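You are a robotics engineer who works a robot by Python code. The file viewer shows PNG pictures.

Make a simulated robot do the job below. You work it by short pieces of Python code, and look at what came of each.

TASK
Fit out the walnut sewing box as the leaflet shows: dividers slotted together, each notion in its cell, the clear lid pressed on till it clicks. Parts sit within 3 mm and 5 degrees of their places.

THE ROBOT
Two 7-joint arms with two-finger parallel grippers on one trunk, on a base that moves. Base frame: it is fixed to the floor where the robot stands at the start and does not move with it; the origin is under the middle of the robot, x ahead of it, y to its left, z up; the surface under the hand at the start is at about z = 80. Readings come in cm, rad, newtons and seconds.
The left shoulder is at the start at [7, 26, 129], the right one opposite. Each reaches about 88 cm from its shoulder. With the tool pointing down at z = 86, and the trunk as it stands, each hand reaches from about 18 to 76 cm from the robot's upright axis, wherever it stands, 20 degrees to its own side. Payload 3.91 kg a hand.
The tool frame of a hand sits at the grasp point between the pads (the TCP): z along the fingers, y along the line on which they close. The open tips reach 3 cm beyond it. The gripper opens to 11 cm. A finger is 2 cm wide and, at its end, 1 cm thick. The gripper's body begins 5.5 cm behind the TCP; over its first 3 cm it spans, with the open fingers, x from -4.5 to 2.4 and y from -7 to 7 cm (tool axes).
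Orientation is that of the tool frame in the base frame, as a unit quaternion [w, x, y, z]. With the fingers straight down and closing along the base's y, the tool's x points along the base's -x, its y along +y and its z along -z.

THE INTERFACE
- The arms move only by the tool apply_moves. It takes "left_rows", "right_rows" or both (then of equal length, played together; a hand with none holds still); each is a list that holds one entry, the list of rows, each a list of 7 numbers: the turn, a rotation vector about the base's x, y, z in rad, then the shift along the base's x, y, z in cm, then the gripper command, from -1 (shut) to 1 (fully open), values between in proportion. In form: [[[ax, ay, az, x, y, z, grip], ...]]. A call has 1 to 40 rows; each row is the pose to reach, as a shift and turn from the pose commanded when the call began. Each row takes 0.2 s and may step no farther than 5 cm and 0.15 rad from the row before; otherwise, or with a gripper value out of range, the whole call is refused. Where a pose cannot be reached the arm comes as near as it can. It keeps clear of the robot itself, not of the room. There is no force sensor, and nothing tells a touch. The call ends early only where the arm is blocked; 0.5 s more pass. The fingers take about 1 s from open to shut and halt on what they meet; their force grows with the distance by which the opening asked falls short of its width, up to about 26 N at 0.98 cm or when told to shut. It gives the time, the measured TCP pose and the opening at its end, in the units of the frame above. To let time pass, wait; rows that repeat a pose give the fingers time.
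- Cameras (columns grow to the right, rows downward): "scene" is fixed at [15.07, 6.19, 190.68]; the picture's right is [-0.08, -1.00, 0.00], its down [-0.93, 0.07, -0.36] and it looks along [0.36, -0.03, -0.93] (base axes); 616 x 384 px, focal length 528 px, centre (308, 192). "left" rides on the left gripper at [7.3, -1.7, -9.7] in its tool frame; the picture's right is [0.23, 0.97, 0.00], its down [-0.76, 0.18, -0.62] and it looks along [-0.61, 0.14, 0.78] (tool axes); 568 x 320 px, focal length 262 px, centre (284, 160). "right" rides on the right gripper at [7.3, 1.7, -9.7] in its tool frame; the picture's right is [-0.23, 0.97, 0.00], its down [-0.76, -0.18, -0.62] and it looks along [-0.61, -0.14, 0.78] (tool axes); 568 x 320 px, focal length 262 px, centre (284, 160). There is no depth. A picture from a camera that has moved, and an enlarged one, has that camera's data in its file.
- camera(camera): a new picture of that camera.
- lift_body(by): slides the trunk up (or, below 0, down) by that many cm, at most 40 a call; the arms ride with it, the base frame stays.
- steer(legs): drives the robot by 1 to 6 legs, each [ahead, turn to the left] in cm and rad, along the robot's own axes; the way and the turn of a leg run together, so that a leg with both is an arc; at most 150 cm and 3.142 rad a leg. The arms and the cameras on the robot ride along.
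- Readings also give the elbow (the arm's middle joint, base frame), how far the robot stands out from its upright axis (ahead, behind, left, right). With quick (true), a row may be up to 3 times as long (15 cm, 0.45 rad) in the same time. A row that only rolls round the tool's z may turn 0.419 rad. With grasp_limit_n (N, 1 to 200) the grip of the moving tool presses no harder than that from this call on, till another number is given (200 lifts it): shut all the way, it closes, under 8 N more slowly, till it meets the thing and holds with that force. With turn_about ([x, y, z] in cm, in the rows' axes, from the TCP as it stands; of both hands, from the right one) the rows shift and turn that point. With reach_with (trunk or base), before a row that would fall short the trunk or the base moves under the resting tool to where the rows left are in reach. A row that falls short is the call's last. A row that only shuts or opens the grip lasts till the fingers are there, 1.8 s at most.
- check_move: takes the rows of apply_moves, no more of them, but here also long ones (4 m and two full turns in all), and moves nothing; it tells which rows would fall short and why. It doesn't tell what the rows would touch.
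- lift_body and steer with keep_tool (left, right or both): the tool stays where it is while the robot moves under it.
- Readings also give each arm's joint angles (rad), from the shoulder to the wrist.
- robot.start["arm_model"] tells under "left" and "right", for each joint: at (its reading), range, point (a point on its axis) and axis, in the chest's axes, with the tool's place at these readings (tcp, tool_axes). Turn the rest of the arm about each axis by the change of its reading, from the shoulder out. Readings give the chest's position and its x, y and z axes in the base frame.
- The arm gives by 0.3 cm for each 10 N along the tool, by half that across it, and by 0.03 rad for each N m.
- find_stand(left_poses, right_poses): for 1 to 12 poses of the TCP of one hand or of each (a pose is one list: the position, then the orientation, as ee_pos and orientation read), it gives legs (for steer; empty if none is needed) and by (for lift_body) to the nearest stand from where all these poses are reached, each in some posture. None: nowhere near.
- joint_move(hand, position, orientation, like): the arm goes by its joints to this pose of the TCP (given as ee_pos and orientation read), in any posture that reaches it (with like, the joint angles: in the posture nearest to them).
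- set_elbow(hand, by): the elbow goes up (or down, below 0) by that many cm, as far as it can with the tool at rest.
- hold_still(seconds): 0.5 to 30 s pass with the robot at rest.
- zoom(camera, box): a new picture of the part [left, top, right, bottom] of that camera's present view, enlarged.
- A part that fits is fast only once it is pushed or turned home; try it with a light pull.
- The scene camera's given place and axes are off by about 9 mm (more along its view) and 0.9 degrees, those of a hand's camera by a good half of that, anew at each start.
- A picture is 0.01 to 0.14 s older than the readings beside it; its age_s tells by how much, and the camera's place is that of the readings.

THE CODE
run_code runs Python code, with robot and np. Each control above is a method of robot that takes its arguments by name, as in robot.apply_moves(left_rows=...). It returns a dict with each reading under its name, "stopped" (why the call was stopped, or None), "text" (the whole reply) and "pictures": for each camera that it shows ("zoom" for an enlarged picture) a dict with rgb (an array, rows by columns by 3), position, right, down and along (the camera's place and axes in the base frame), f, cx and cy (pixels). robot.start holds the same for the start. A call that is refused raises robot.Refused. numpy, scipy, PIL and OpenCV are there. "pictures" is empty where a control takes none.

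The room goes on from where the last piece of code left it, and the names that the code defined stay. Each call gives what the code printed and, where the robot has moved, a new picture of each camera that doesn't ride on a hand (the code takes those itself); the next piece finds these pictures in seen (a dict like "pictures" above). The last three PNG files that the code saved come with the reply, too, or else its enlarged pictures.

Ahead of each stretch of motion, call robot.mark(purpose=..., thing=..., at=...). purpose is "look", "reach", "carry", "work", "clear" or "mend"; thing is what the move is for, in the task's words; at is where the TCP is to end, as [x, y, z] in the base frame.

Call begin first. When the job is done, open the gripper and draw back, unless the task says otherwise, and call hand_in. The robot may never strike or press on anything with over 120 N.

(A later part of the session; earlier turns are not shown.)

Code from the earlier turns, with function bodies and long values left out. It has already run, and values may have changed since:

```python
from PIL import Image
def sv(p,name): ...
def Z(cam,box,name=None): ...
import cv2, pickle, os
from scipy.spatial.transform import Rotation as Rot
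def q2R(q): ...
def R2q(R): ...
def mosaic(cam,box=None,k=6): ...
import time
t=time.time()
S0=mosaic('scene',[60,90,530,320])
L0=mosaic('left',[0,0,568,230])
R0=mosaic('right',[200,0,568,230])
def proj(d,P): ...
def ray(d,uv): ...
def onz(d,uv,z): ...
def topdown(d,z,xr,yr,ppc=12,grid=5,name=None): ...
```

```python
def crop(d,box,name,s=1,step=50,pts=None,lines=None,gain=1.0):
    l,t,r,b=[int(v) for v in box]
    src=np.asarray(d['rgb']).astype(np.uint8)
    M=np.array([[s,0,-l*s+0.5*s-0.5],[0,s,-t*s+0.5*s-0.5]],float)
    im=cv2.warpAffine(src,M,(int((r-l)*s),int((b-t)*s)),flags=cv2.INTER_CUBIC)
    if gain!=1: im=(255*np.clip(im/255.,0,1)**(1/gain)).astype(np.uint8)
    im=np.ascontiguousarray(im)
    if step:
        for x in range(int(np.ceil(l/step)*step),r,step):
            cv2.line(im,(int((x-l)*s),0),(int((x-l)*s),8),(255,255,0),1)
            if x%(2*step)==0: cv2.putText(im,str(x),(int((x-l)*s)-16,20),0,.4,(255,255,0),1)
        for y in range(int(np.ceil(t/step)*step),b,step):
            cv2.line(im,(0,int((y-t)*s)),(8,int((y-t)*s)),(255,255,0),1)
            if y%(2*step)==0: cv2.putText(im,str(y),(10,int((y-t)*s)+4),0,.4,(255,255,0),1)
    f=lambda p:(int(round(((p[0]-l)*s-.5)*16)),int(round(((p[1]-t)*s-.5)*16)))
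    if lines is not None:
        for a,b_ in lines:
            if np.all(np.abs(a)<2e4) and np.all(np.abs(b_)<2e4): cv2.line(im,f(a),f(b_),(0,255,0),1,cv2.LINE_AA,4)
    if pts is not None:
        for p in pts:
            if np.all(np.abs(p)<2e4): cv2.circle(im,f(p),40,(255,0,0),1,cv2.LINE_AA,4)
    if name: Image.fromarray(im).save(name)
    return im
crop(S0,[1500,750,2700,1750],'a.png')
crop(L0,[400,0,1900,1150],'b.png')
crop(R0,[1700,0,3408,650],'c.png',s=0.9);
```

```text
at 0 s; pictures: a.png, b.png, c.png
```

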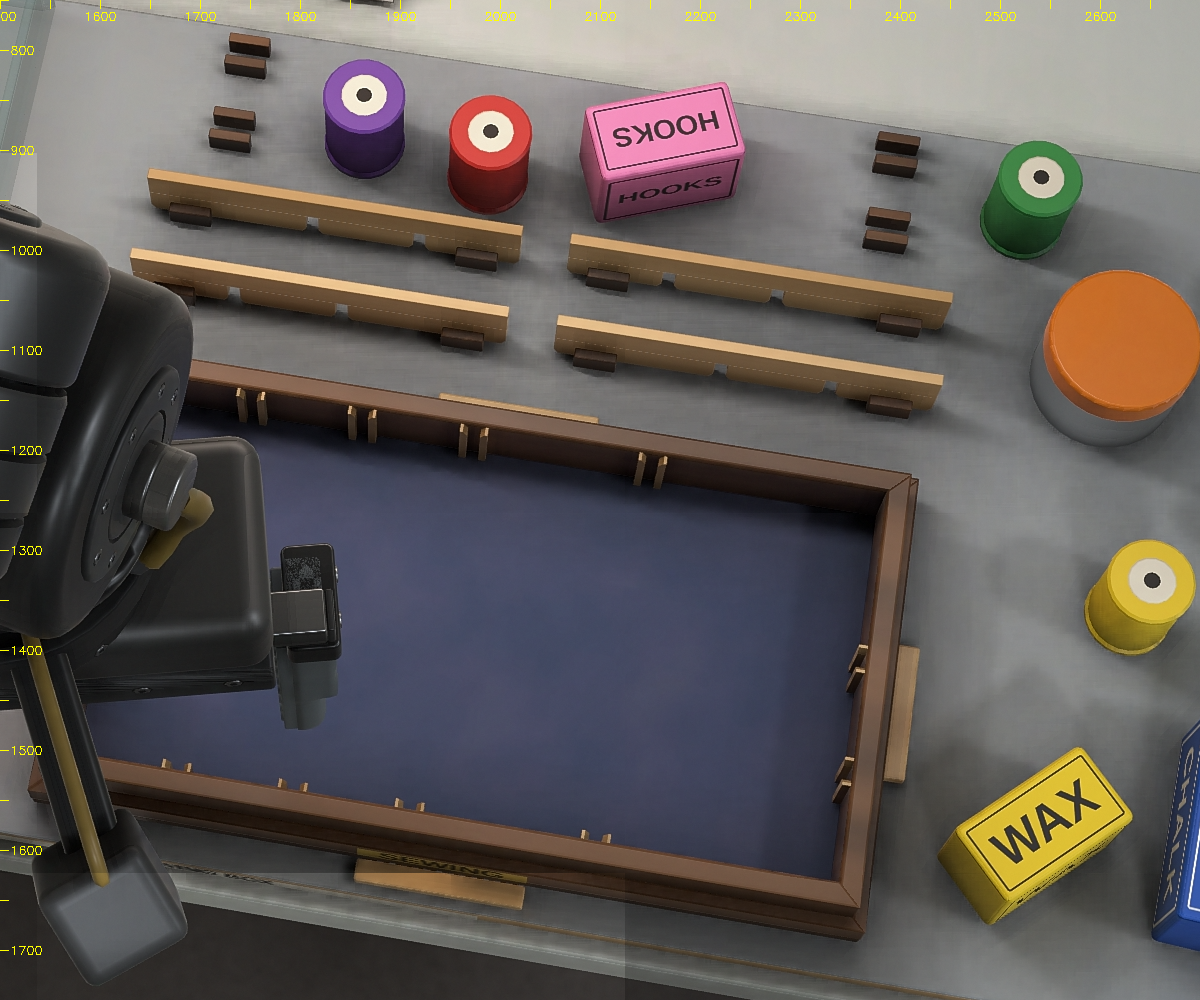

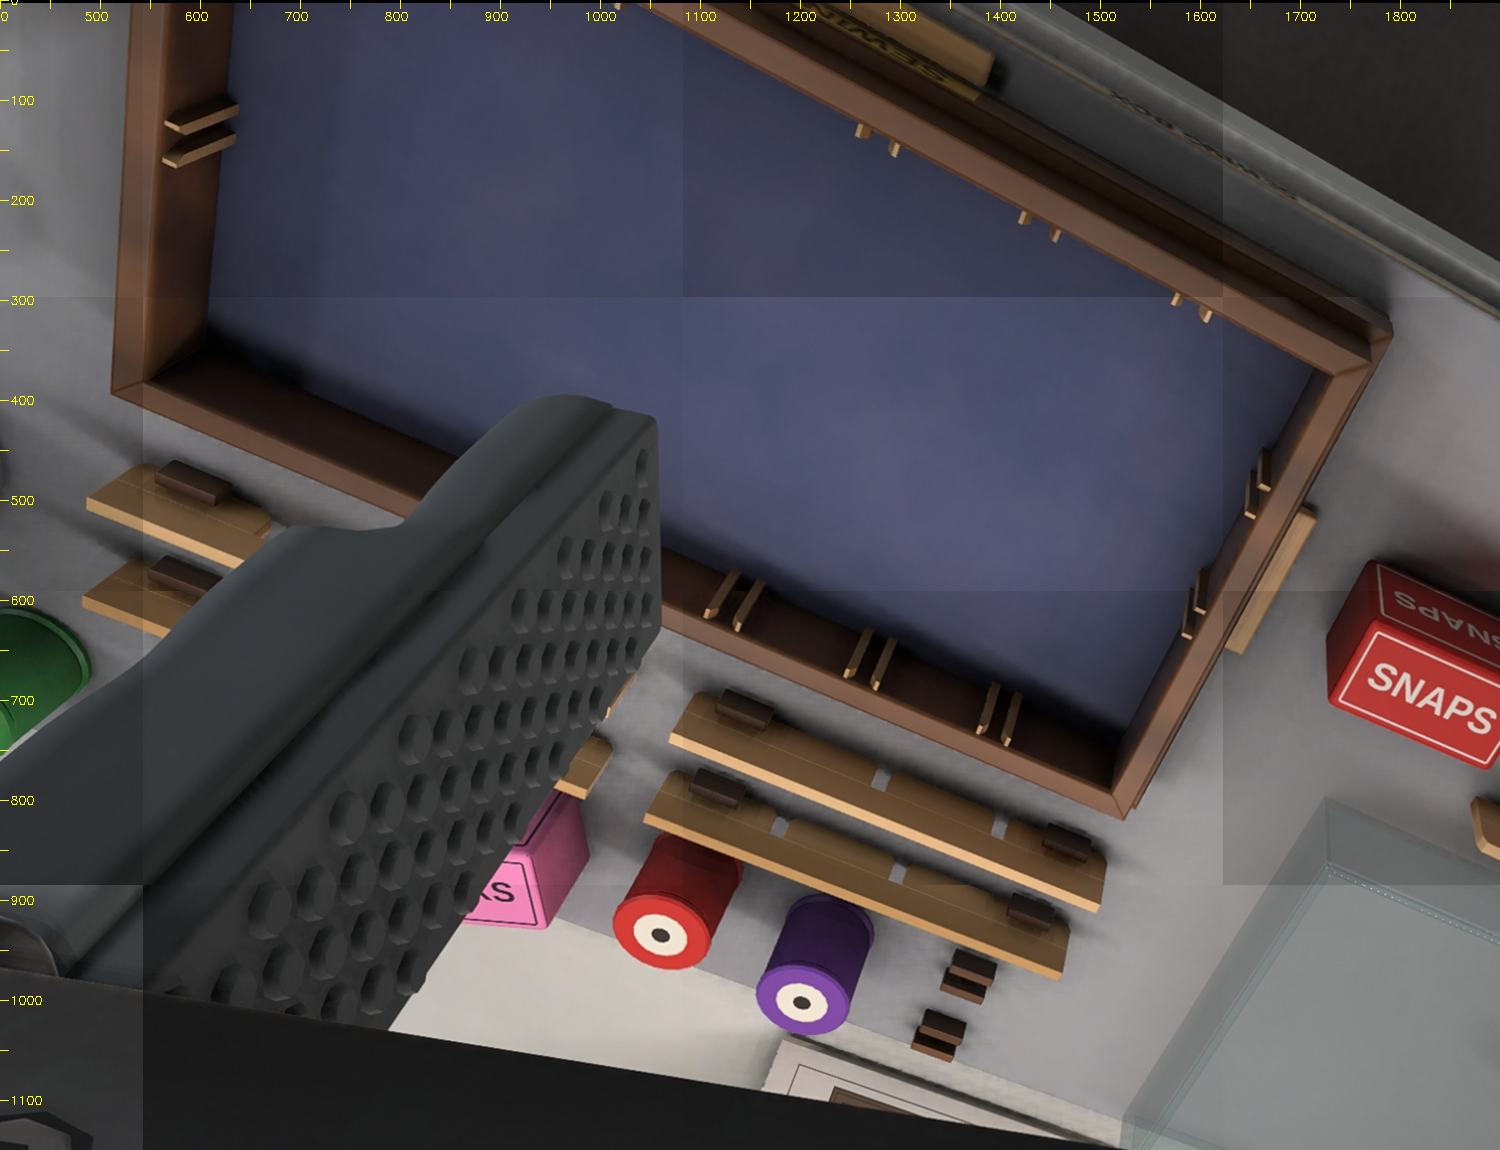

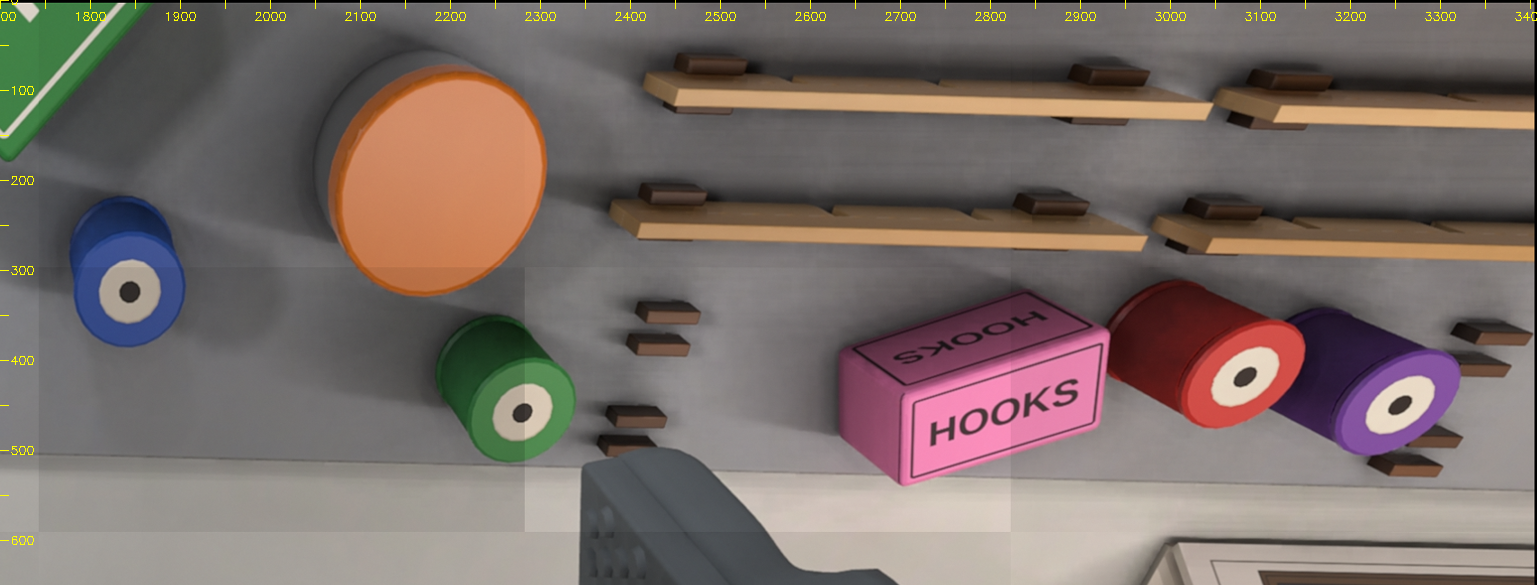

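```python
from scipy.optimize import least_squares
from scipy import ndimage as ndi
def gray(d): 
    if 'g' not in d: d['g']=cv2.cvtColor(np.asarray(d['rgb']).astype(np.uint8),cv2.COLOR_RGB2GRAY).astype(np.float32)
    return d['g']
def dot(d,uv,r=16,bright=False):
    g=gray(d); u,v=uv
    for it in range(3):
        l,t=int(u-r),int(v-r); p=g[t:t+2*r+1,l:l+2*r+1]
        if bright: p=-p
        yy,xx=np.mgrid[:p.shape[0],:p.shape[1]]
        circ=np.hypot(xx+l+.5-u,yy+t+.5-v)<r
        lo=p[circ].min(); hi=np.percentile(p[circ],80)
        m=(p<(lo+hi)/2)&circ
        lab,n=ndi.label(m)
        c=ndi.center_of_mass(m,lab,range(1,n+1)); i=np.argmin([np.hypot(a+t+.5-v,b+l+.5-u) for a,b in c])
        mm=ndi.binary_dilation(lab==i+1,iterations=2)
        w=np.clip((hi-0.2*(hi-lo)-p)/(0.6*(hi-lo)),0,1)*mm
        u=(w*xx).sum()/w.sum()+l+.5; v=(w*yy).sum()/w.sum()+t+.5
    return (round(float(u),2),round(float(v),2))
def patches(d,P,name,r=30,s=4,cols=5,gain=1.0,extra=None):
    ims=[]
    for k,uv in P.items():
        l,t=int(round(uv[0]))-r,int(round(uv[1]))-r
        im=crop(d,[l,t,l+2*r,t+2*r],None,s=s,step=0,gain=gain,lines=extra)
        c=(int((uv[0]-l)*s),int((uv[1]-t)*s))
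        for a,b in (((-12,0),(-4,0)),((4,0),(12,0)),((0,-12),(0,-4)),((0,4),(0,12))):
            cv2.line(im,(c[0]+a[0],c[1]+a[1]),(c[0]+b[0],c[1]+b[1]),(0,255,0),1)
        cv2.putText(im,'%s %.0f,%.0f'%(k,uv[0],uv[1]),(3,12),0,.42,(255,255,0),1)
        im[0,:]=255;im[:,0]=255
        ims.append(im)
    while len(ims)%cols: ims.append(np.zeros_like(ims[0]))
    out=np.vstack([np.hstack(ims[i:i+cols]) for i in range(0,len(ims),cols)])
    Image.fromarray(out).save(name)
V={'S0':S0,'L0':L0,'R0':R0}
OBS={}
OBS['S0']={'purple':dot(S0,(1864,845)),'red':dot(S0,(1990,881)),'green':dot(S0,(2541,927)),'yellow':dot(S0,(2652,1330)),
 'blue':dot(S0,proj(S0,[58.4,-35.4,80])),'orange':dot(S0,proj(S0,[57.3,49.7,80])),
 'BRi':(2387,1240),'BRo':(2411,1224),'FRi':(2340,1633),'FRo':(2359,1656),
 'D1l':(1649,920),'D1r':(2022.5,976.5),'D2l':(1632,998.5),'D2r':(2008.5,1057),'D3l':(2071,984.5),'D3r':(2452,1043),'D4l':(2057,1066),'D4r':(2442.5,1125.5)}
OBS['L0']={'purple':dot(L0,(1202,1002)),'red':dot(L0,(1060,935)),'green':dot(L0,proj(L0,[64.8,-27,80]),20),'yellow':dot(L0,proj(L0,[47.1,-28.7,80]),20),
 'BRi':(545,381),'BRo':(511,393),'BLi':(1513,793),'BLo':(1526,821),'FLi':(1734,376),'FLo':(1771,362),
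 'D1l':(1459,980),'D1r':(1043,820),'D2l':(1498,912),'D2r':(1069,741),'D3l':(986,799),'D3r':(482,606),'D4r':(486,508)}
OBS['R0']={'purple':dot(R0,(3256,450),20),'red':dot(R0,(3083,419),20),'green':dot(R0,(2280,459),20),'blue':dot(R0,(1844,324),20),
 'D1r':(3043,280),'D2r':(3120,137),'D3l':(2968,278),'D3r':(2407,265),'D4l':(3042,133),'D4r':(2452,118)}
patches(S0,OBS['S0'],'a.png',r=20,s=6);patches(L0,OBS['L0'],'b.png',r=20,s=6);patches(R0,OBS['R0'],'c.png',r=20,s=6)
```

```text
at 0 s; pictures: a.png, b.png, c.png
```

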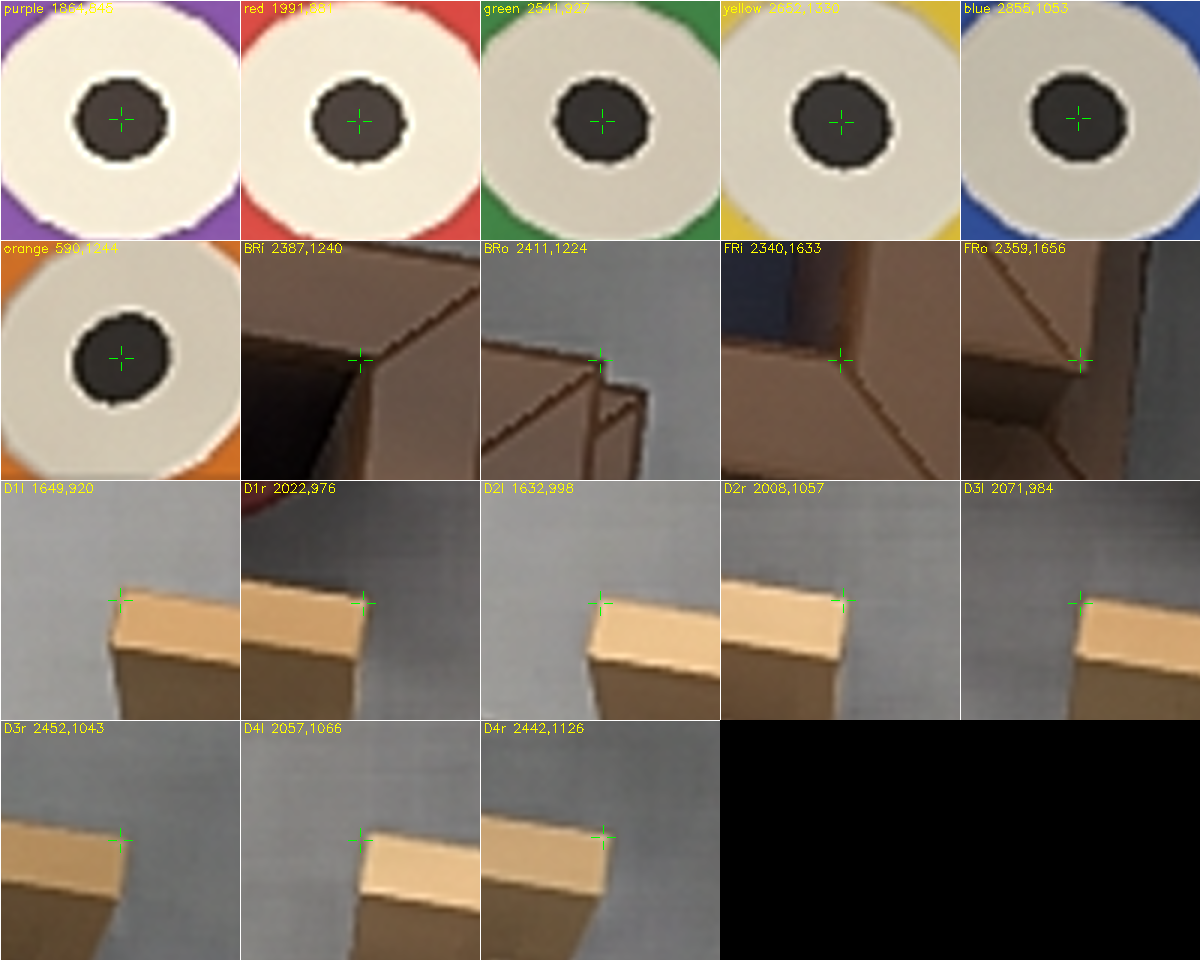

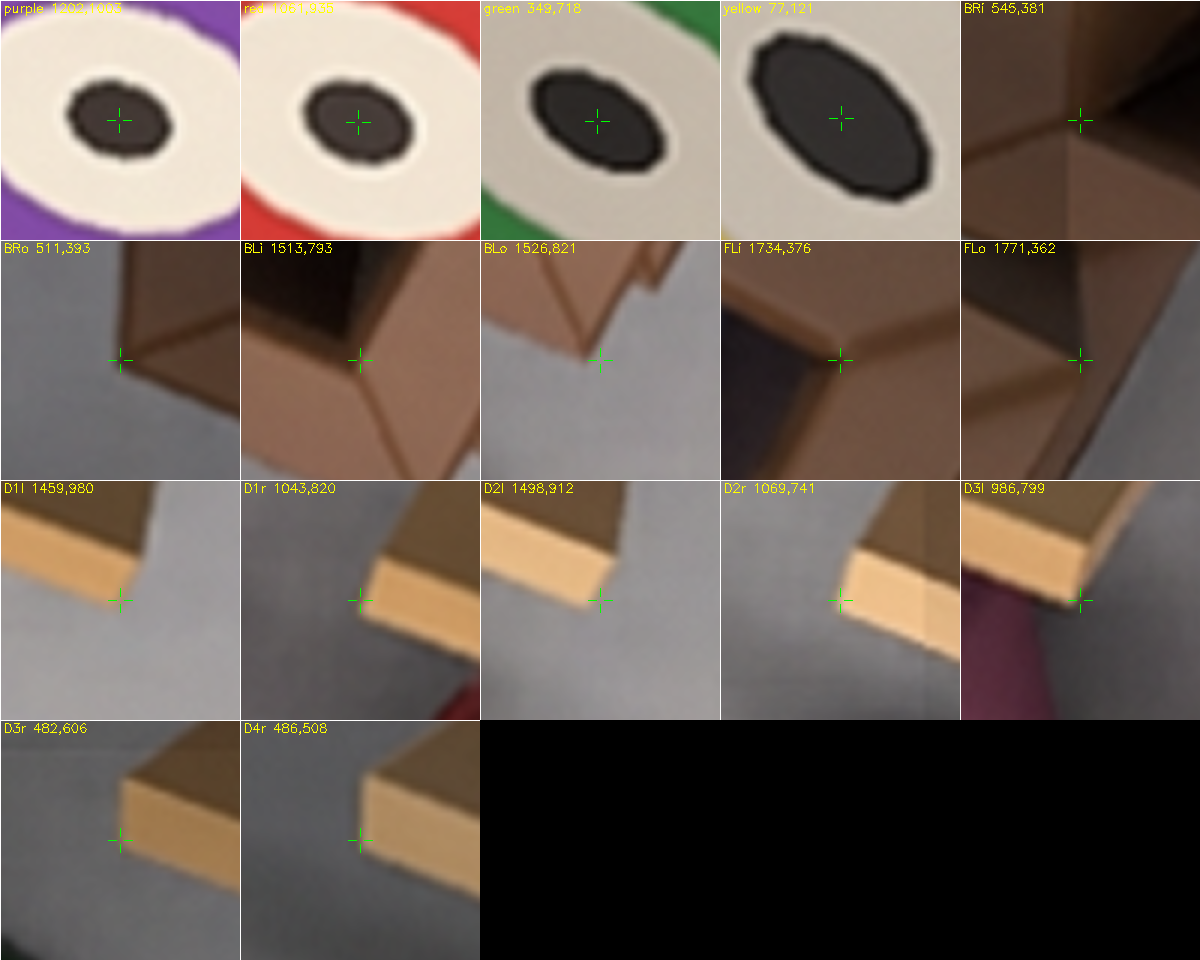

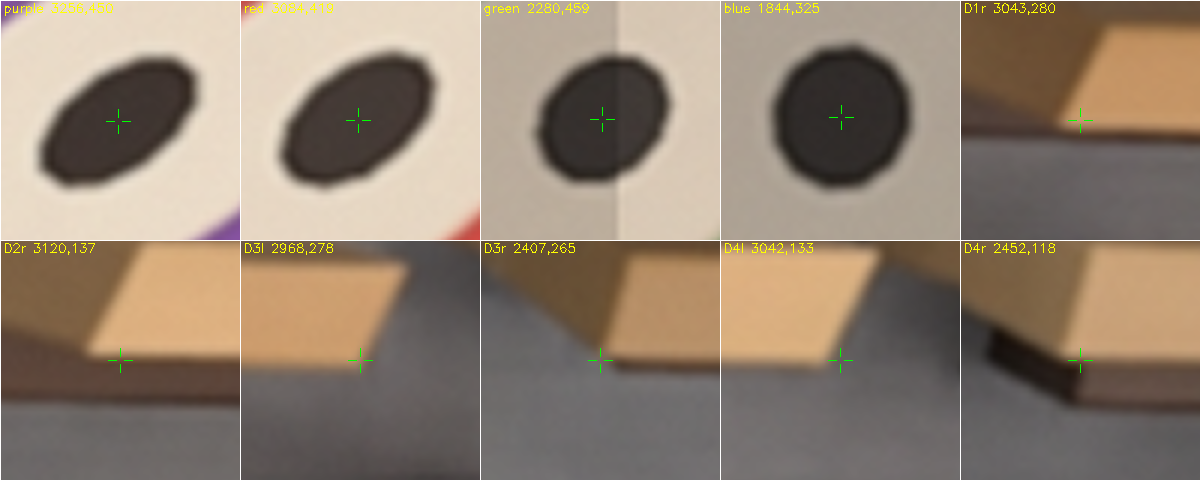

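```python
OBS['S0'].update({'BRi':(2388.6,1241),'BRo':(2411.3,1224.5),'FRi':(2340,1633.3),'FRo':(2360.3,1658.3),'D1l':(1649.3,918),'D1r':(2023.2,976),'D2l':(1632,997.7),'D2r':(2009.2,1056.7),'D3l':(2071.3,983.7),'D3r':(2453.2,1043),'D4l':(2058.3,1064.8),'D4r':(2443.7,1125.5)})
OBS['L0'].update({'BRi':(545.7,381.3),'BRo':(510.5,394.7),'BLi':(1512,791),'BLo':(1523.7,821.3),'FLi':(1733.5,376),'FLo':(1771.8,362),'D1l':(1458.3,981.3),'D1r':(1043,822),'D2l':(1496.3,913.3),'D2r':(1068.5,742.7),'D3l':(984.7,800),'D3r':(482,607.3),'D4r':(486,509.7)})
OBS['R0'].update({'D1r':(3039,281),'D2r':(3114.3,135.8),'D3l':(2968,279),'D3r':(2407.5,264.7),'D4l':(3039.7,134),'D4r':(2448.3,118)})
CAL={'scene':np.zeros(6),'left':np.zeros(6),'right':np.zeros(6)}
def camR(d):
    M=np.stack([d['right'],d['down'],d['along']],1); U,s,Vt=np.linalg.svd(M); return U@Vt
def corr(d,c=None,e=None):
    if c is None: c=CAL[d['cam']]
    if 'R0' not in d: d['R0']=camR(d)
    R=d['R0']; R2=R@Rot.from_rotvec(c[3:]).as_matrix(); p=d['position']+R@c[:3]
    if e is not None:
        p=p+e[:3]; R2=Rot.from_rotvec(e[3:]).as_matrix()@R2
    o={k:d[k] for k in ('rgb','f','cx','cy','cam')}
    o.update(position=p,right=R2[:,0],down=R2[:,1],along=R2[:,2]); return o
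GROUP={}
for k in ('purple','red','green','yellow','blue','orange'): GROUP[k]='spool'
for k in ('BRi','BRo','FRi','FRo','BLi','BLo','FLi','FLo'): GROUP[k]='rim'
for i in '1234':
    for s in 'lr': GROUP['D'+i+s]='div'
PTS={}; VE={}; ZG={}
def BA(verbose=True,pe=(0.03,0.0008),extra=None):
    names=sorted({k for o in OBS.values() for k in o}); groups=sorted(set(GROUP.values()))
    hv=[v for v in OBS if V[v]['cam']!='scene']
    for n in names:
        if n not in PTS:
            v=[v for v in OBS if n in OBS[v]][0]; PTS[n]=onz(corr(V[v]),OBS[v][n],83)
    x0=np.concatenate([CAL['scene'],CAL['left'],CAL['right']]+[VE.get(v,np.zeros(6)) for v in hv]+[PTS[n] for n in names]+[[ZG.get(g,83) for g in groups]])
    def unpack(x):
        C={'scene':x[:6],'left':x[6:12],'right':x[12:18]}; i=18
        E={v:x[i+6*j:i+6*j+6] for j,v in enumerate(hv)}; i+=6*len(hv)
        P={n:x[i+3*j:i+3*j+3] for j,n in enumerate(names)}; i+=3*len(names)
        G=dict(zip(groups,x[i:])); return C,E,P,G
    def res(x,rep=False):
        C,E,P,G=unpack(x); r=[]
        for v,o in OBS.items():
            d=corr(V[v],C[V[v]['cam']],E.get(v)); ks=list(o)
            e=proj(d,np.array([P[k] for k in ks]))-np.array([o[k] for k in ks])
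            sg=np.array([0.4 if GROUP.get(k)=='spool' else 1.0 for k in ks])[:,None]*(1 if V[v]['cam']=='scene' else 1.5)
            r.append((e/sg).ravel())
            if rep: print(v,'rms %.2f'%np.sqrt((e**2).mean()),{k:tuple(np.round(a,1)) for k,a in zip(ks,e) if np.abs(a).max()>2})
        r.append(C['scene']/np.array([.5,.5,.8,.009,.009,.009]))
        for h in('left','right'): r.append(C[h]/np.array([.3,.3,.4,.005,.005,.005]))
        for v in hv: r.append(E[v]/np.array([pe[0]]*3+[pe[1]]*3))
        r.append(np.array([(P[n][2]-G[GROUP[n]])/0.01 if n in GROUP else (P[n][2]-82)/10 for n in names]))
        if extra: r.append(extra(C,E,P,G))
        return np.concatenate(r)
    s=least_squares(res,x0,x_scale='jac',loss='soft_l1',f_scale=2.0)
    C,E,P,G=unpack(s.x); CAL.update(C);VE.update(E);PTS.update(P);ZG.update(G)
    cov=np.linalg.pinv(s.jac.T@s.jac); sd=np.sqrt(np.diag(cov)); Cs,Es,Ps,Gs=unpack(sd)
    if verbose:
        res(s.x,True)
        for k in C: print(k,np.round(C[k],4),'+-',np.round(Cs[k],4))
        print({k:(round(v,2),round(Gs[k],2)) for k,v in G.items()})
        for v in E: print(v,np.round(E[v],4))
    return Ps
np.set_printoptions(suppress=True,linewidth=160)
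Ps=BA()
for k in PTS: print(k,np.round(PTS[k],2),np.round(Ps[k],2))
```

```text
S0 rms 0.15 {}
L0 rms 0.26 {}
R0 rms 0.19 {}
scene [-0.0003  0.2172  0.0176 -0.0036 -0.0068  0.004 ] +- [0.4163 0.4243 0.5734 0.0042 0.0041 0.0035]
left [ 0.021   0.308   0.6908 -0.0067  0.004   0.0001] +- [0.2581 0.2672 0.3771 0.0033 0.0035 0.003 ]
right [-0.1946 -0.1667 -0.5125  0.005  -0.0027 -0.0062] +- [0.283  0.2638 0.4073 0.0049 0.0034 0.0035]
{'div': (np.float64(83.59), np.float64(0.58)), 'rim': (np.float64(84.3), np.float64(0.58)), 'spool': (np.float64(85.13), np.float64(0.57))}
L0 [ 0.0038  0.0011 -0.0006  0.0001 -0.0001  0.0001]
R0 [-0.0031 -0.0012  0.0009 -0.0001  0.0001  0.0001]
BLi [56.73 11.05 84.3 ] [0.42 0.31 0.58]
BLo [57.75 11.58 84.3 ] [0.43 0.31 0.58]
BRi [ 50.14 -14.99  84.3 ] [0.37 0.25 0.58]
BRo [ 50.69 -15.91  84.3 ] [0.38 0.25 0.58]
D1l [65.23 10.47 83.59] [0.48 0.31 0.58]
D1r [61.73 -3.16 83.59] [0.45 0.26 0.58]
D2l [62.05 11.29 83.59] [0.46 0.31 0.58]
D2r [58.57 -2.34 83.59] [0.43 0.25 0.58]
D3l [61.28 -4.9  83.59] [0.45 0.25 0.58]
D3r [ 57.79 -18.56  83.59] [0.42 0.26 0.58]
D4l [58.11 -4.09 83.59] [0.43 0.25 0.58]
D4r [ 54.61 -17.76  83.59] [0.4  0.25 0.58]
FLi [43.   14.61 84.3 ] [0.35 0.32 0.58]
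FLo [42.43 15.47 84.3 ] [0.35 0.32 0.58]
FRi [ 36.31 -11.4   84.3 ] [0.32 0.24 0.58]
FRo [ 35.4  -11.97  84.3 ] [0.32 0.24 0.58]
blue [ 55.6  -32.51  85.13] [0.41 0.32 0.57]
green [ 61.44 -22.08  85.13] [0.44 0.27 0.57]
orange [54.94 48.46 85.13] [0.47 0.6  0.57]
purple [66.81  2.31 85.13] [0.48 0.28 0.57]
red [64.95 -2.21 85.13] [0.47 0.26 0.57]
yellow [ 45.84 -23.51  85.13] [0.35 0.27 0.57]
at 0 s; pictures: none, as the robot has not moved
```

```python
st=robot.start
def tool_cam(d,pos,q):
    R=q2R(q); o={k:d[k] for k in('rgb','f','cx','cy','cam')}
    o['position']=R.T@(d['position']-np.array(pos))
    for k in('right','down','along'): o[k]=R.T@d[k]
    return o
TL=tool_cam(L0,st['left_ee_pos'],st['left_orientation']);TR=tool_cam(R0,st['right_ee_pos'],st['right_orientation'])
for T in(TL,TR): print({k:v for k,v in T.items() if k!='rgb'})
R0f=mosaic('right',[0,60,568,270]); L0f=mosaic('left',[0,50,568,270])
TL['rgb']=L0f['rgb'];TR['rgb']=R0f['rgb']
def planeview(d,O,U,W,ur,wr,ppc,gain=1,grid=1):
    us=ur[0]+(np.arange(int((ur[1]-ur[0])*ppc))+.5)/ppc; ws=wr[0]+(np.arange(int((wr[1]-wr[0])*ppc))+.5)/ppc
    Wg,Ug=np.meshgrid(ws,us,indexing='ij')
    P=np.asarray(O,float)+Ug[...,None]*np.asarray(U,float)+Wg[...,None]*np.asarray(W,float)
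    uv=proj(d,P).astype(np.float32)-.5
    im=cv2.remap(np.asarray(d['rgb']).astype(np.uint8),uv[...,0],uv[...,1],cv2.INTER_CUBIC)
    if gain!=1: im=(255*(im/255.)**(1/gain)).astype(np.uint8)
    if grid:
        for u in np.arange(np.ceil(ur[0]/grid)*grid,ur[1],grid):
            cv2.putText(im,'%g'%round(u,2),(int((u-ur[0])*ppc)-5,12),0,.4,(255,255,0),1)
            for w in np.arange(np.ceil(wr[0]/grid)*grid,wr[1],grid):
                cv2.drawMarker(im,(int((u-ur[0])*ppc),int((w-wr[0])*ppc)),(255,255,0),cv2.MARKER_CROSS,7,1)
        for w in np.arange(np.ceil(wr[0]/grid)*grid,wr[1],grid): cv2.putText(im,'%g'%round(w,2),(2,int((w-wr[0])*ppc)+4),0,.4,(255,255,0),1)
    return im
ims=[planeview(T,[0,y,0],[1,0,0],[0,0,1],(-2,2),(-4,4),90,gain=1.8) for T in(TL,TR) for y in(-5.5,5.5)]
Image.fromarray(np.hstack(ims)).save('a.png')
crop(TL,[0,300,3408,1620],'b.png',s=.45,step=100,gain=1.6);crop(TR,[0,300,3408,1620],'c.png',s=.45,step=100,gain=1.6);
```

```text
{'f': 1571.3999999999999, 'cx': 1704.0, 'cy': 960.0, 'cam': 'left', 'position': array([ 7.37358526, -1.78525641, -9.92      ]), 'right': array([0.22675254, 0.97395545, 0.0005    ]), 'down': array([-0.76295747,  0.17797444, -0.6215    ]), 'along': array([-0.60538219,  0.14048952,  0.7834    ])}
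{'f': 1571.3999999999999, 'cx': 1704.0, 'cy': 960.0, 'cam': 'right', 'position': array([ 7.4597251 ,  1.72      , -9.85510027]), 'right': array([-0.22899794,  0.9734    , -0.001258  ]), 'down': array([-0.76035308, -0.1796    , -0.62422195]), 'along': array([-0.60786359, -0.142     ,  0.78118584])}
at 0 s; pictures: a.png, b.png, c.png
```

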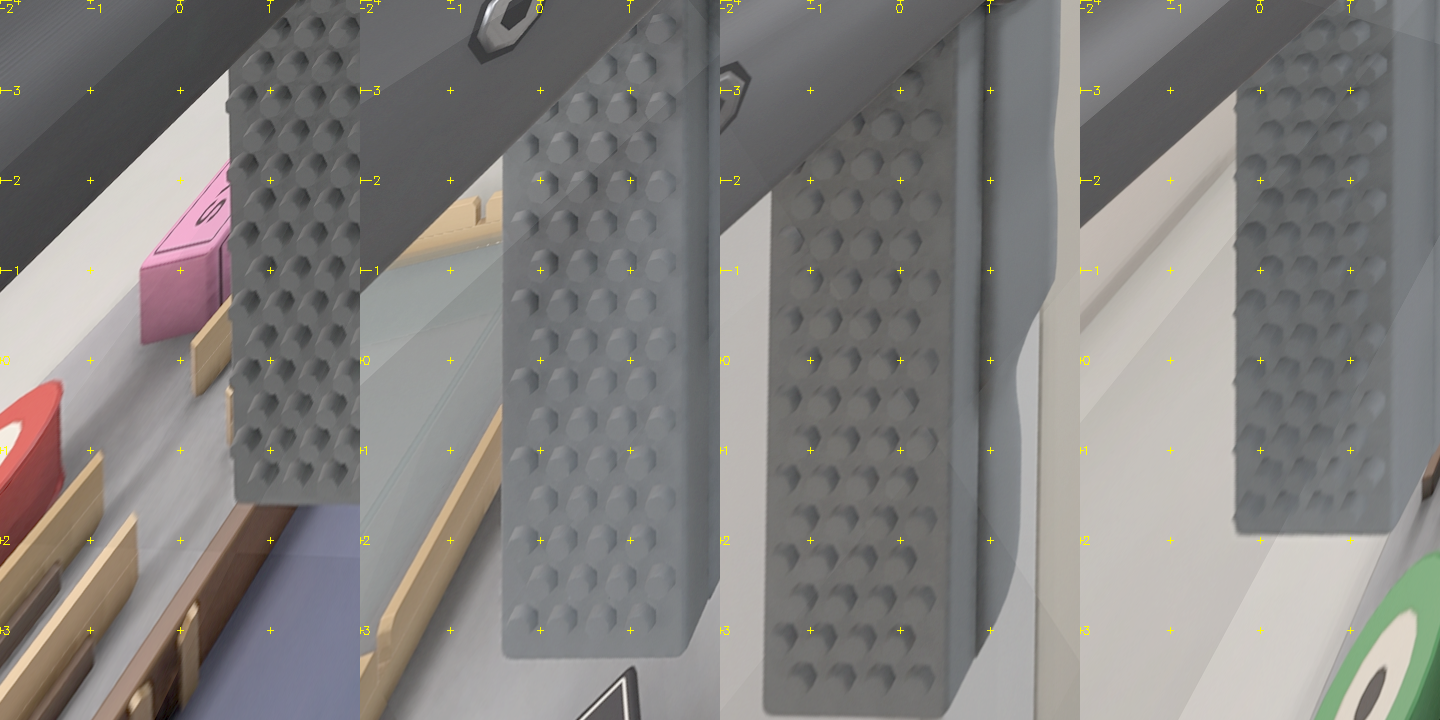

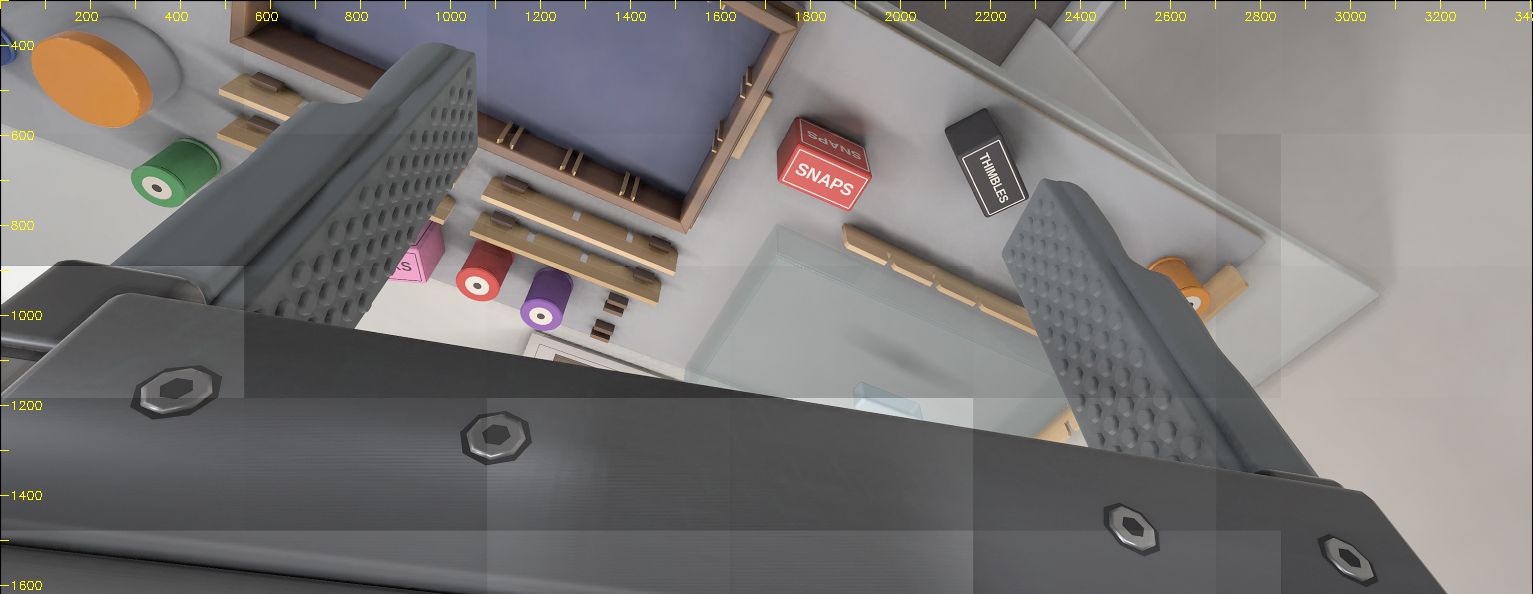

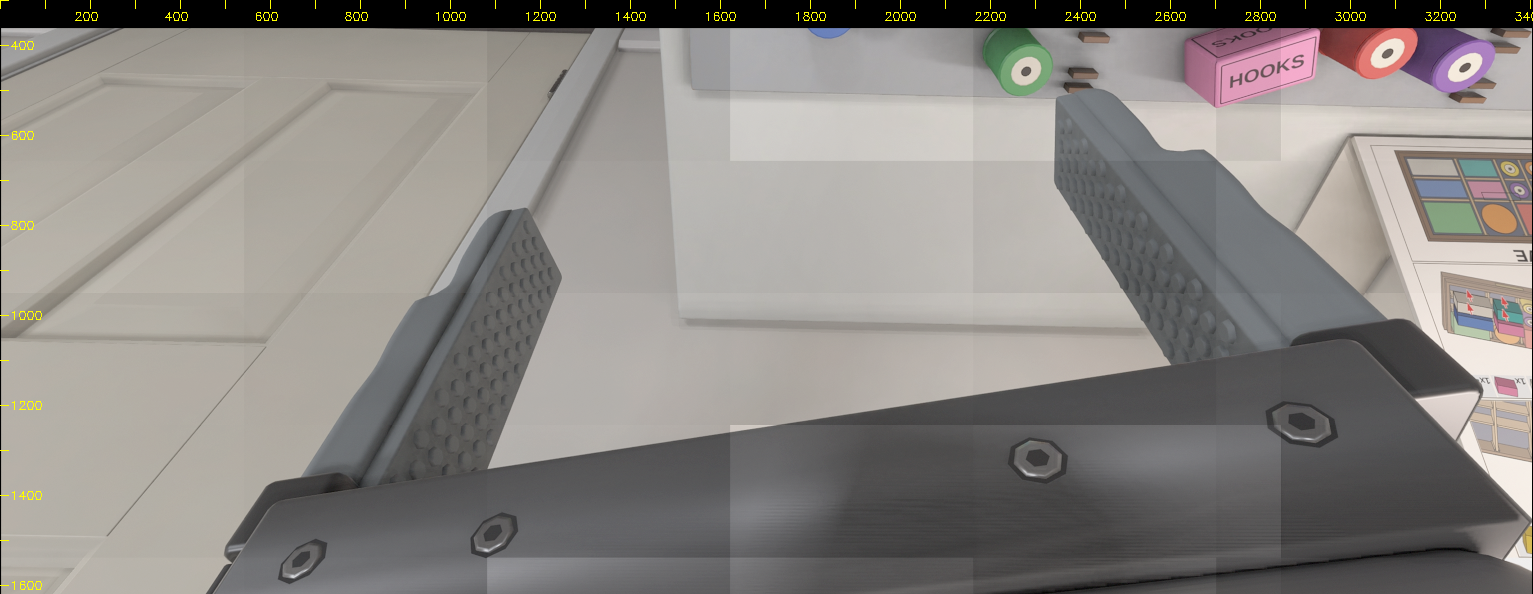

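```python
def edge_pts(d,a,b,w=6,n=20,sign=0,t0=0.05,t1=0.95,along=3,chan=None,minG=2.0):
    """a,b pixel ends; search +-w px along the normal. sign>0: brighter to the normal's side (normal = (-dy,dx))"""
    a=np.asarray(a,float);b=np.asarray(b,float);L=np.linalg.norm(b-a);t=(b-a)/L;nn=np.array([-t[1],t[0]])
    ss=np.arange(-w-2,w+2.01,0.25); out=[]
    src=np.asarray(d['rgb'])
    for u in np.linspace(t0,t1,n):
        c=a+(b-a)*u
        P=c+ss[None,:,None]*nn+np.arange(-along,along+1)[:,None,None]*t-.5
        if P[...,0].min()<4 or P[...,1].min()<4 or P[...,0].max()>src.shape[1]-5 or P[...,1].max()>src.shape[0]-5: continue
        pr=cv2.remap(src,P[...,0].astype(np.float32),P[...,1].astype(np.float32),cv2.INTER_LINEAR).astype(float).mean(0)
        if pr.max()==0: continue
        g=ndi.gaussian_filter1d(pr,3.0,axis=0,order=1)*4
        if chan is not None: m=g@np.asarray(chan,float); m=m*sign if sign else np.abs(m)
        elif sign: m=g.mean(1)*sign
        else: m=np.sqrt((g**2).mean(1))
        m=m.copy(); m[:8]=-1e9; m[-8:]=-1e9; i=int(np.argmax(m))
        if m[i]<minG or i<=8 or i>=len(m)-9: continue
        den=m[i-1]-2*m[i]+m[i+1]; o=0.5*(m[i-1]-m[i+1])/den if den<0 else 0
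        out.append(c+(ss[i]+o*.25)*nn)
    return np.array(out).reshape(-1,2)
def line_res(d,A,B,pts):
    a,b=proj(d,[A,B]);t=(b-a)/np.linalg.norm(b-a);return (pts-a)@np.array([-t[1],t[0]])
def robust(pts,thr=1.2):
    if len(pts)<4: return pts
    best=None;rng=np.random.default_rng(0)
    for it in range(200):
        i,j=rng.choice(len(pts),2,replace=False);t=pts[j]-pts[i];t/=np.linalg.norm(t)+1e-9
        m=np.abs((pts-pts[i])@np.array([-t[1],t[0]]))<thr
        if best is None or m.sum()>best.sum(): best=m
    return pts[best]
FE={}
def fe(T,key,A,B,**k):
    a,b=proj(T,[A,B]); p=robust(edge_pts(T,a,b,**k)); FE[(T['cam'],)+key]=p; print(T['cam'],key,len(p))
fe(TL,('back',-1),[.56,-5.5,-3],[.6,-5.5,1.4],n=60);fe(TL,('tip',-1),[.75,-5.5,1.6],[2.1,-5.5,1.6])
fe(TL,('back',1),[-.42,5.5,-2.2],[-.42,5.5,3.1],n=60);fe(TL,('tip',1),[-.25,5.5,3.31],[1.45,5.5,3.31])
fe(TR,('back',-1),[-1.43,-5.5,-1.8],[-1.52,-5.5,3.7],n=60);fe(TR,('tip',-1),[-1.35,-5.5,3.94],[.35,-5.5,3.97])
fe(TR,('back',1),[-.27,5.5,-2.9],[-.28,5.5,1.7],n=60);fe(TR,('tip',1),[-.15,5.5,1.93],[1.3,5.5,1.93])
FE[('left','body',0)]=robust(edge_pts(TL,(800,1029),(2400,1295),w=10,n=60));FE[('right','body',0)]=robust(edge_pts(TR,(1100,1338),(2590,1113),w=10,n=60))
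SC={'left':[dot(TL,p,45) for p in [(393,1164),(1102,1267),(2516,1471),(2998,1538)]],'right':[dot(TR,p,45) for p in [(671,1542),(1098,1484),(2304,1318),(2891,1238)]]}
SC={'left':[dot(TL,p,30) for p in [(393,1164),(1102,1267),(2516,1471),(2998,1538)]],'right':[dot(TR,p,30) for p in [(671,1542),(1098,1484),(2304,1318),(2891,1238)]]}
for T,nm in((TL,'a.png'),(TR,'b.png')):
    crop(T,[300,330,3100,1620],nm,s=.55,step=100,gain=1.6,pts=np.vstack([p for k,p in FE.items() if k[0]==T['cam']]+[SC[T['cam']]]))
patches(TL,dict(enumerate(SC['left'])),'c1.png',r=50,s=3,cols=4,gain=1.8);patches(TR,dict(enumerate(SC['right'])),'c2.png',r=50,s=3,cols=4,gain=1.8)
Image.fromarray(np.vstack([np.array(Image.open('c1.png')),np.array(Image.open('c2.png'))])).save('c.png'); os.remove('c1.png');os.remove('c2.png')
```

```text
left ('back', -1) 43
left ('tip', -1) 20
left ('back', 1) 59
left ('tip', 1) 19
right ('back', -1) 60
right ('tip', -1) 20
right ('back', 1) 60
right ('tip', 1) 20
at 0 s; pictures: a.png, b.png, c.png
```

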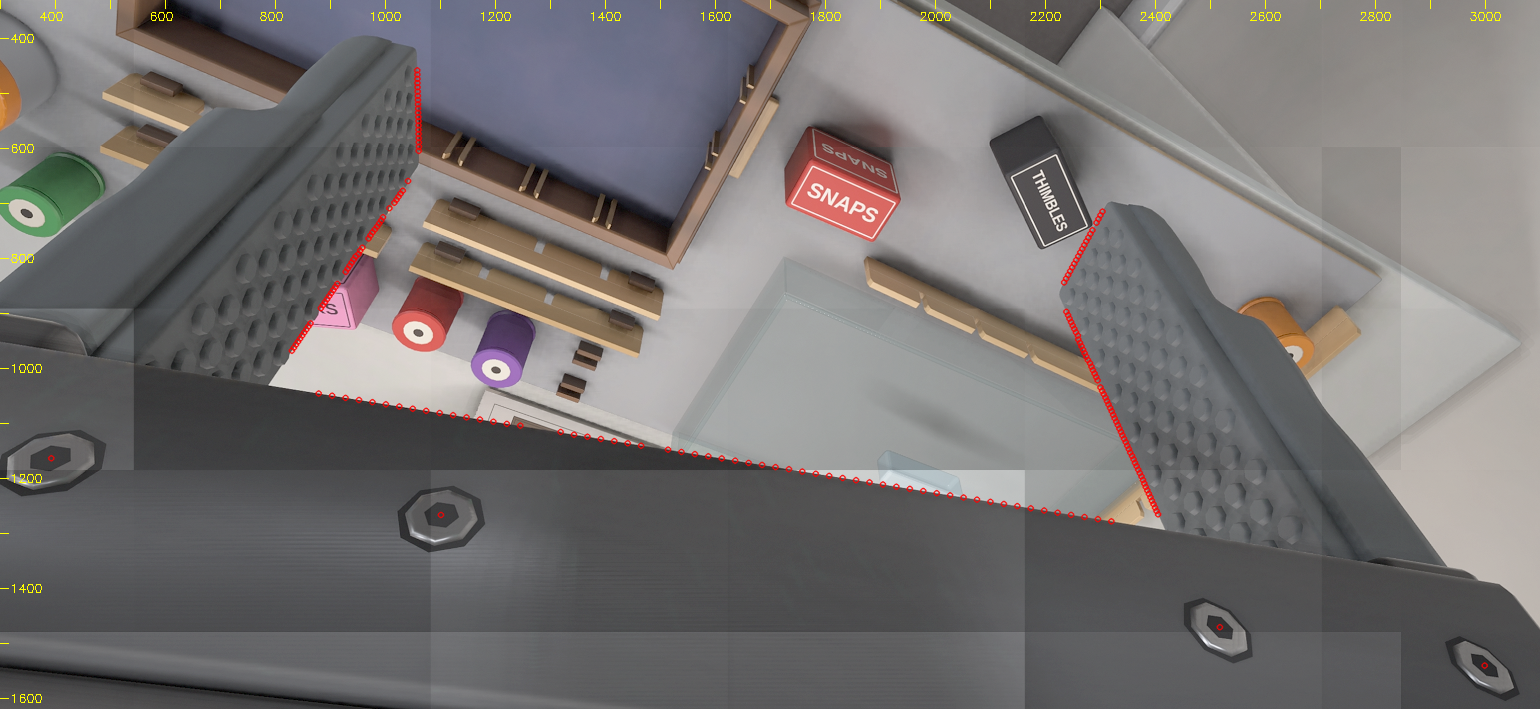

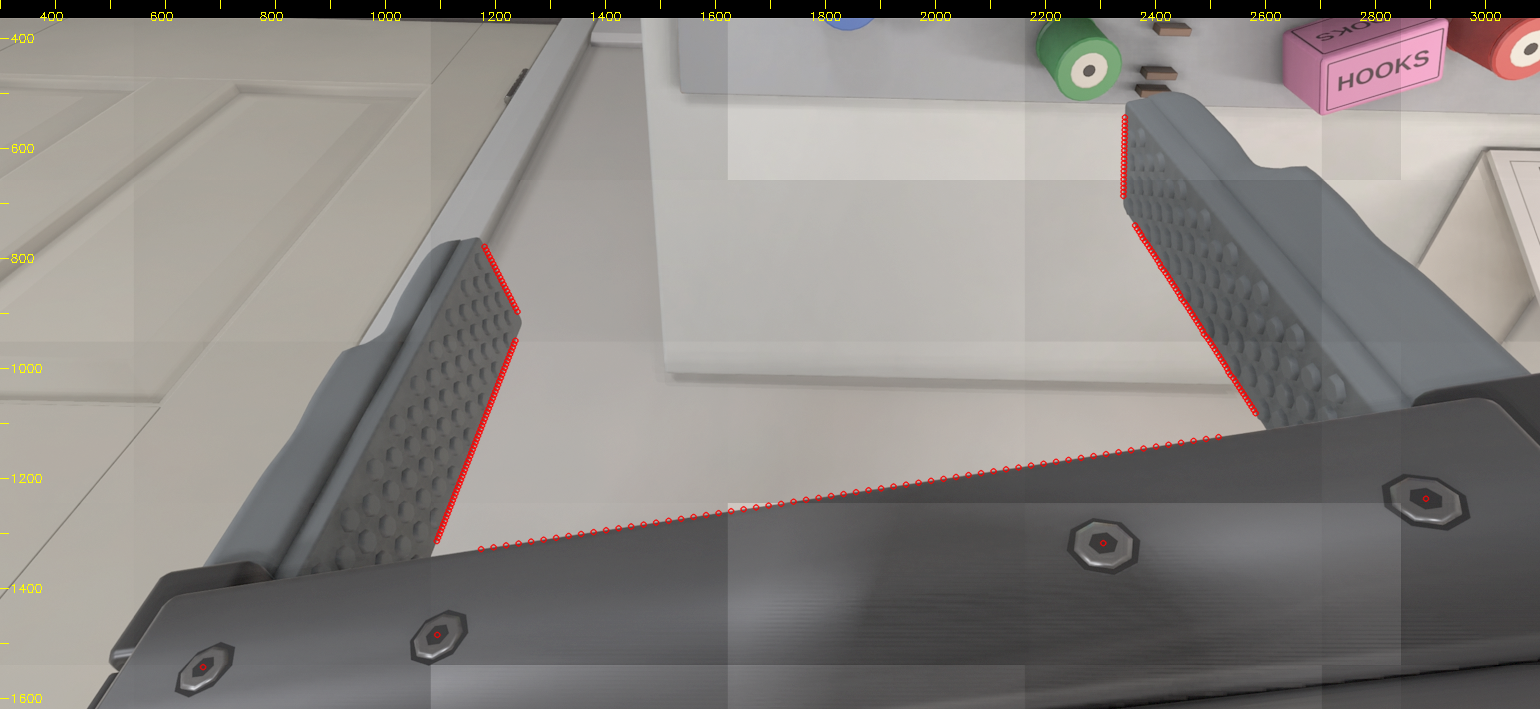

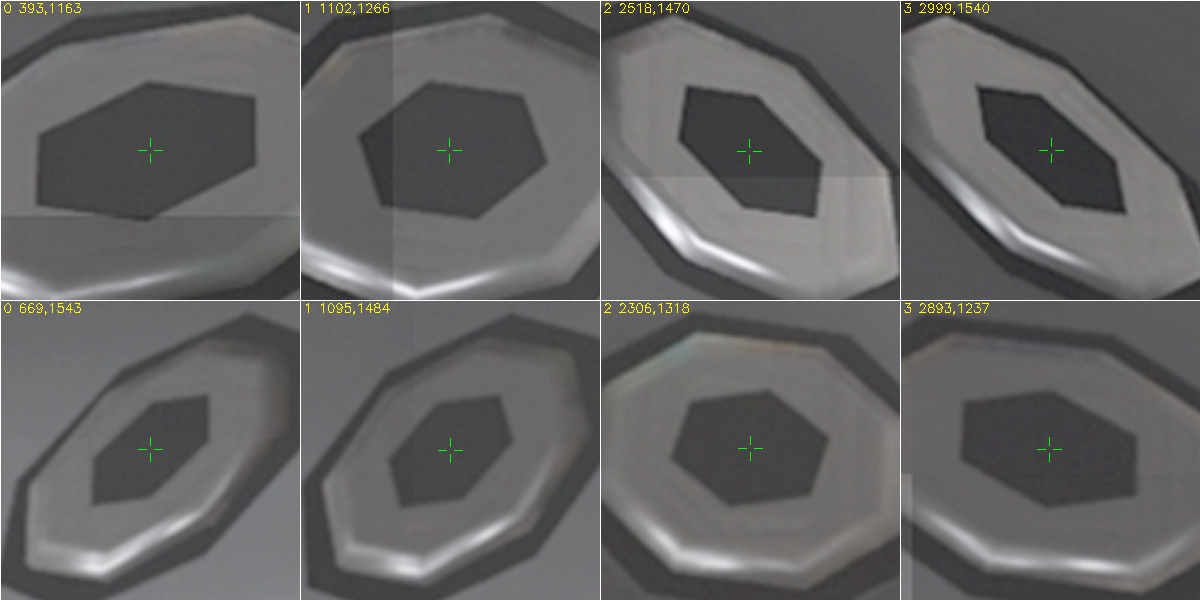

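```python
SC['left']=list(np.array(SC['left'])+np.array([(-1,.3),(1,-.3),(.6,0),(.3,0)]))
def mount_cam(T,c): 
    return corr(T,c)
def fres(x,rep=False):
    r=[];g,w,zt,xs,zs,y1,y2,xb,zb=x[12:21]
    for T,c in((TL,x[:6]),(TR,x[6:12])):
        d=corr(T,c);h=T['cam']
        for s in(-1,1):
            e=line_res(d,[-w,s*g,-3],[-w,s*g,3],FE[(h,'back',s)]);r.append(e/np.sqrt(len(e)/4))
            if rep: print(h,'back',s,np.round([e[:5].mean(),e[-5:].mean()],1))
            e=line_res(d,[-1,s*g,zt],[1,s*g,zt],FE[(h,'tip',s)]);r.append(e/np.sqrt(len(e)/4))
            if rep: print(h,'tip',s,np.round([e[:5].mean(),e[-5:].mean()],1))
        e=line_res(d,[xb,-4,zb],[xb,4,zb],FE[(h,'body',0)]);r.append(e/np.sqrt(len(e)/4))
        if rep: print(h,'body',np.round([e[:5].mean(),e[-5:].mean()],1))
        e=proj(d,[[xs,y,zs] for y in(-y2,-y1,y1,y2)])-np.array(SC[h]);r.append(e.ravel())
        if rep: print(h,'screws',np.round(e.ravel(),1))
        r.append(c/np.array([.4,.4,.5,.006,.006,.006]))
    r.append([(g-5.55)/.05,(w-1)/.05,(zt-3)/.05,(xb-2.4)/.3,(zb+5.5)/.3])
    return np.concatenate(r)
s=least_squares(fres,np.r_[np.zeros(12),5.5,1,3,2.5,-6,3,5,2.4,-5.5],x_scale='jac')
fres(s.x,True);sd=np.sqrt(np.diag(np.linalg.inv(s.jac.T@s.jac)))
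print(np.round(s.x,4));print(np.round(sd,4))
for T,c in((TL,s.x[:6]),(TR,s.x[6:12])): print({k:np.round(v,4) for k,v in corr(T,c).items() if k in('position','right','down','along')})
FX=s.x.copy(); FCOV=np.linalg.inv(s.jac.T@s.jac)
for h in('left','right'):
    r=robot.camera(camera=h);print(r['text']);print({k:v for k,v in r['pictures'][h].items() if k!='rgb'})
```

```text
left back -1 [-0.4  1.5]
left tip -1 [0.3 0.3]
left back 1 [-0.2 -0.1]
left tip 1 [-0.2 -0.2]
left body [0.1 0.1]
left screws [ 0.2 -0.3 -0.   0.1 -0.4  0.2  0.2  0.1]
right back -1 [-0.1  0.2]
right tip -1 [-0.3 -0.3]
right back 1 [ 0.1 -0.1]
right tip 1 [0.2 0.1]
right body [-0.1 -0. ]
right screws [-0.2  0.2 -0.1  0.2  0.2 -0.2 -0.1 -0.1]
[ 0.0437  0.5202  0.7115 -0.0054  0.0052 -0.0001 -0.3504  0.3046 -0.2888  0.0098 -0.0027 -0.0068  5.5583  0.9848  3.0048  2.3429 -6.3944  2.505   4.564
  2.2486 -5.5038]
[0.0189 0.0553 0.1261 0.0022 0.001  0.0005 0.0183 0.0561 0.1337 0.0023 0.0009 0.0006 0.0454 0.0488 0.0489 0.0601 0.0893 0.0238 0.0427 0.0952 0.1074]
{'position': array([ 6.5559, -1.5502, -9.6859]), 'right': array([ 0.23  ,  0.9732, -0.0035]), 'down': array([-0.7597,  0.1773, -0.6257]), 'along': array([-0.6083,  0.1465,  0.7801])}
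{'position': array([  7.4839,   1.3652, -10.2704]), 'right': array([-0.2254,  0.9743,  0.0051]), 'down': array([-0.7678, -0.1744, -0.6165]), 'along': array([-0.5998, -0.1429,  0.7873])}
taken
{'position': array([ 29.34,  10.45, 125.38]), 'right': array([-0.2287,  0.9735, -0.0005]), 'down': array([0.7626, 0.1795, 0.6215]), 'along': array([ 0.6051,  0.1417, -0.7834]), 'f': 261.9, 'cx': 284.0, 'cy': 160.0, 'age_s': 0.084}
taken
{'position': array([ 44.01, -32.95, 124.91]), 'right': array([0.229 , 0.9734, 0.0008]), 'down': array([ 0.7616, -0.1796,  0.6227]), 'along': array([ 0.6063, -0.142 , -0.7824]), 'f': 261.9, 'cx': 284.0, 'cy': 160.0, 'age_s': 0.083}
at 0 s; pictures: none, as the robot has not moved
```

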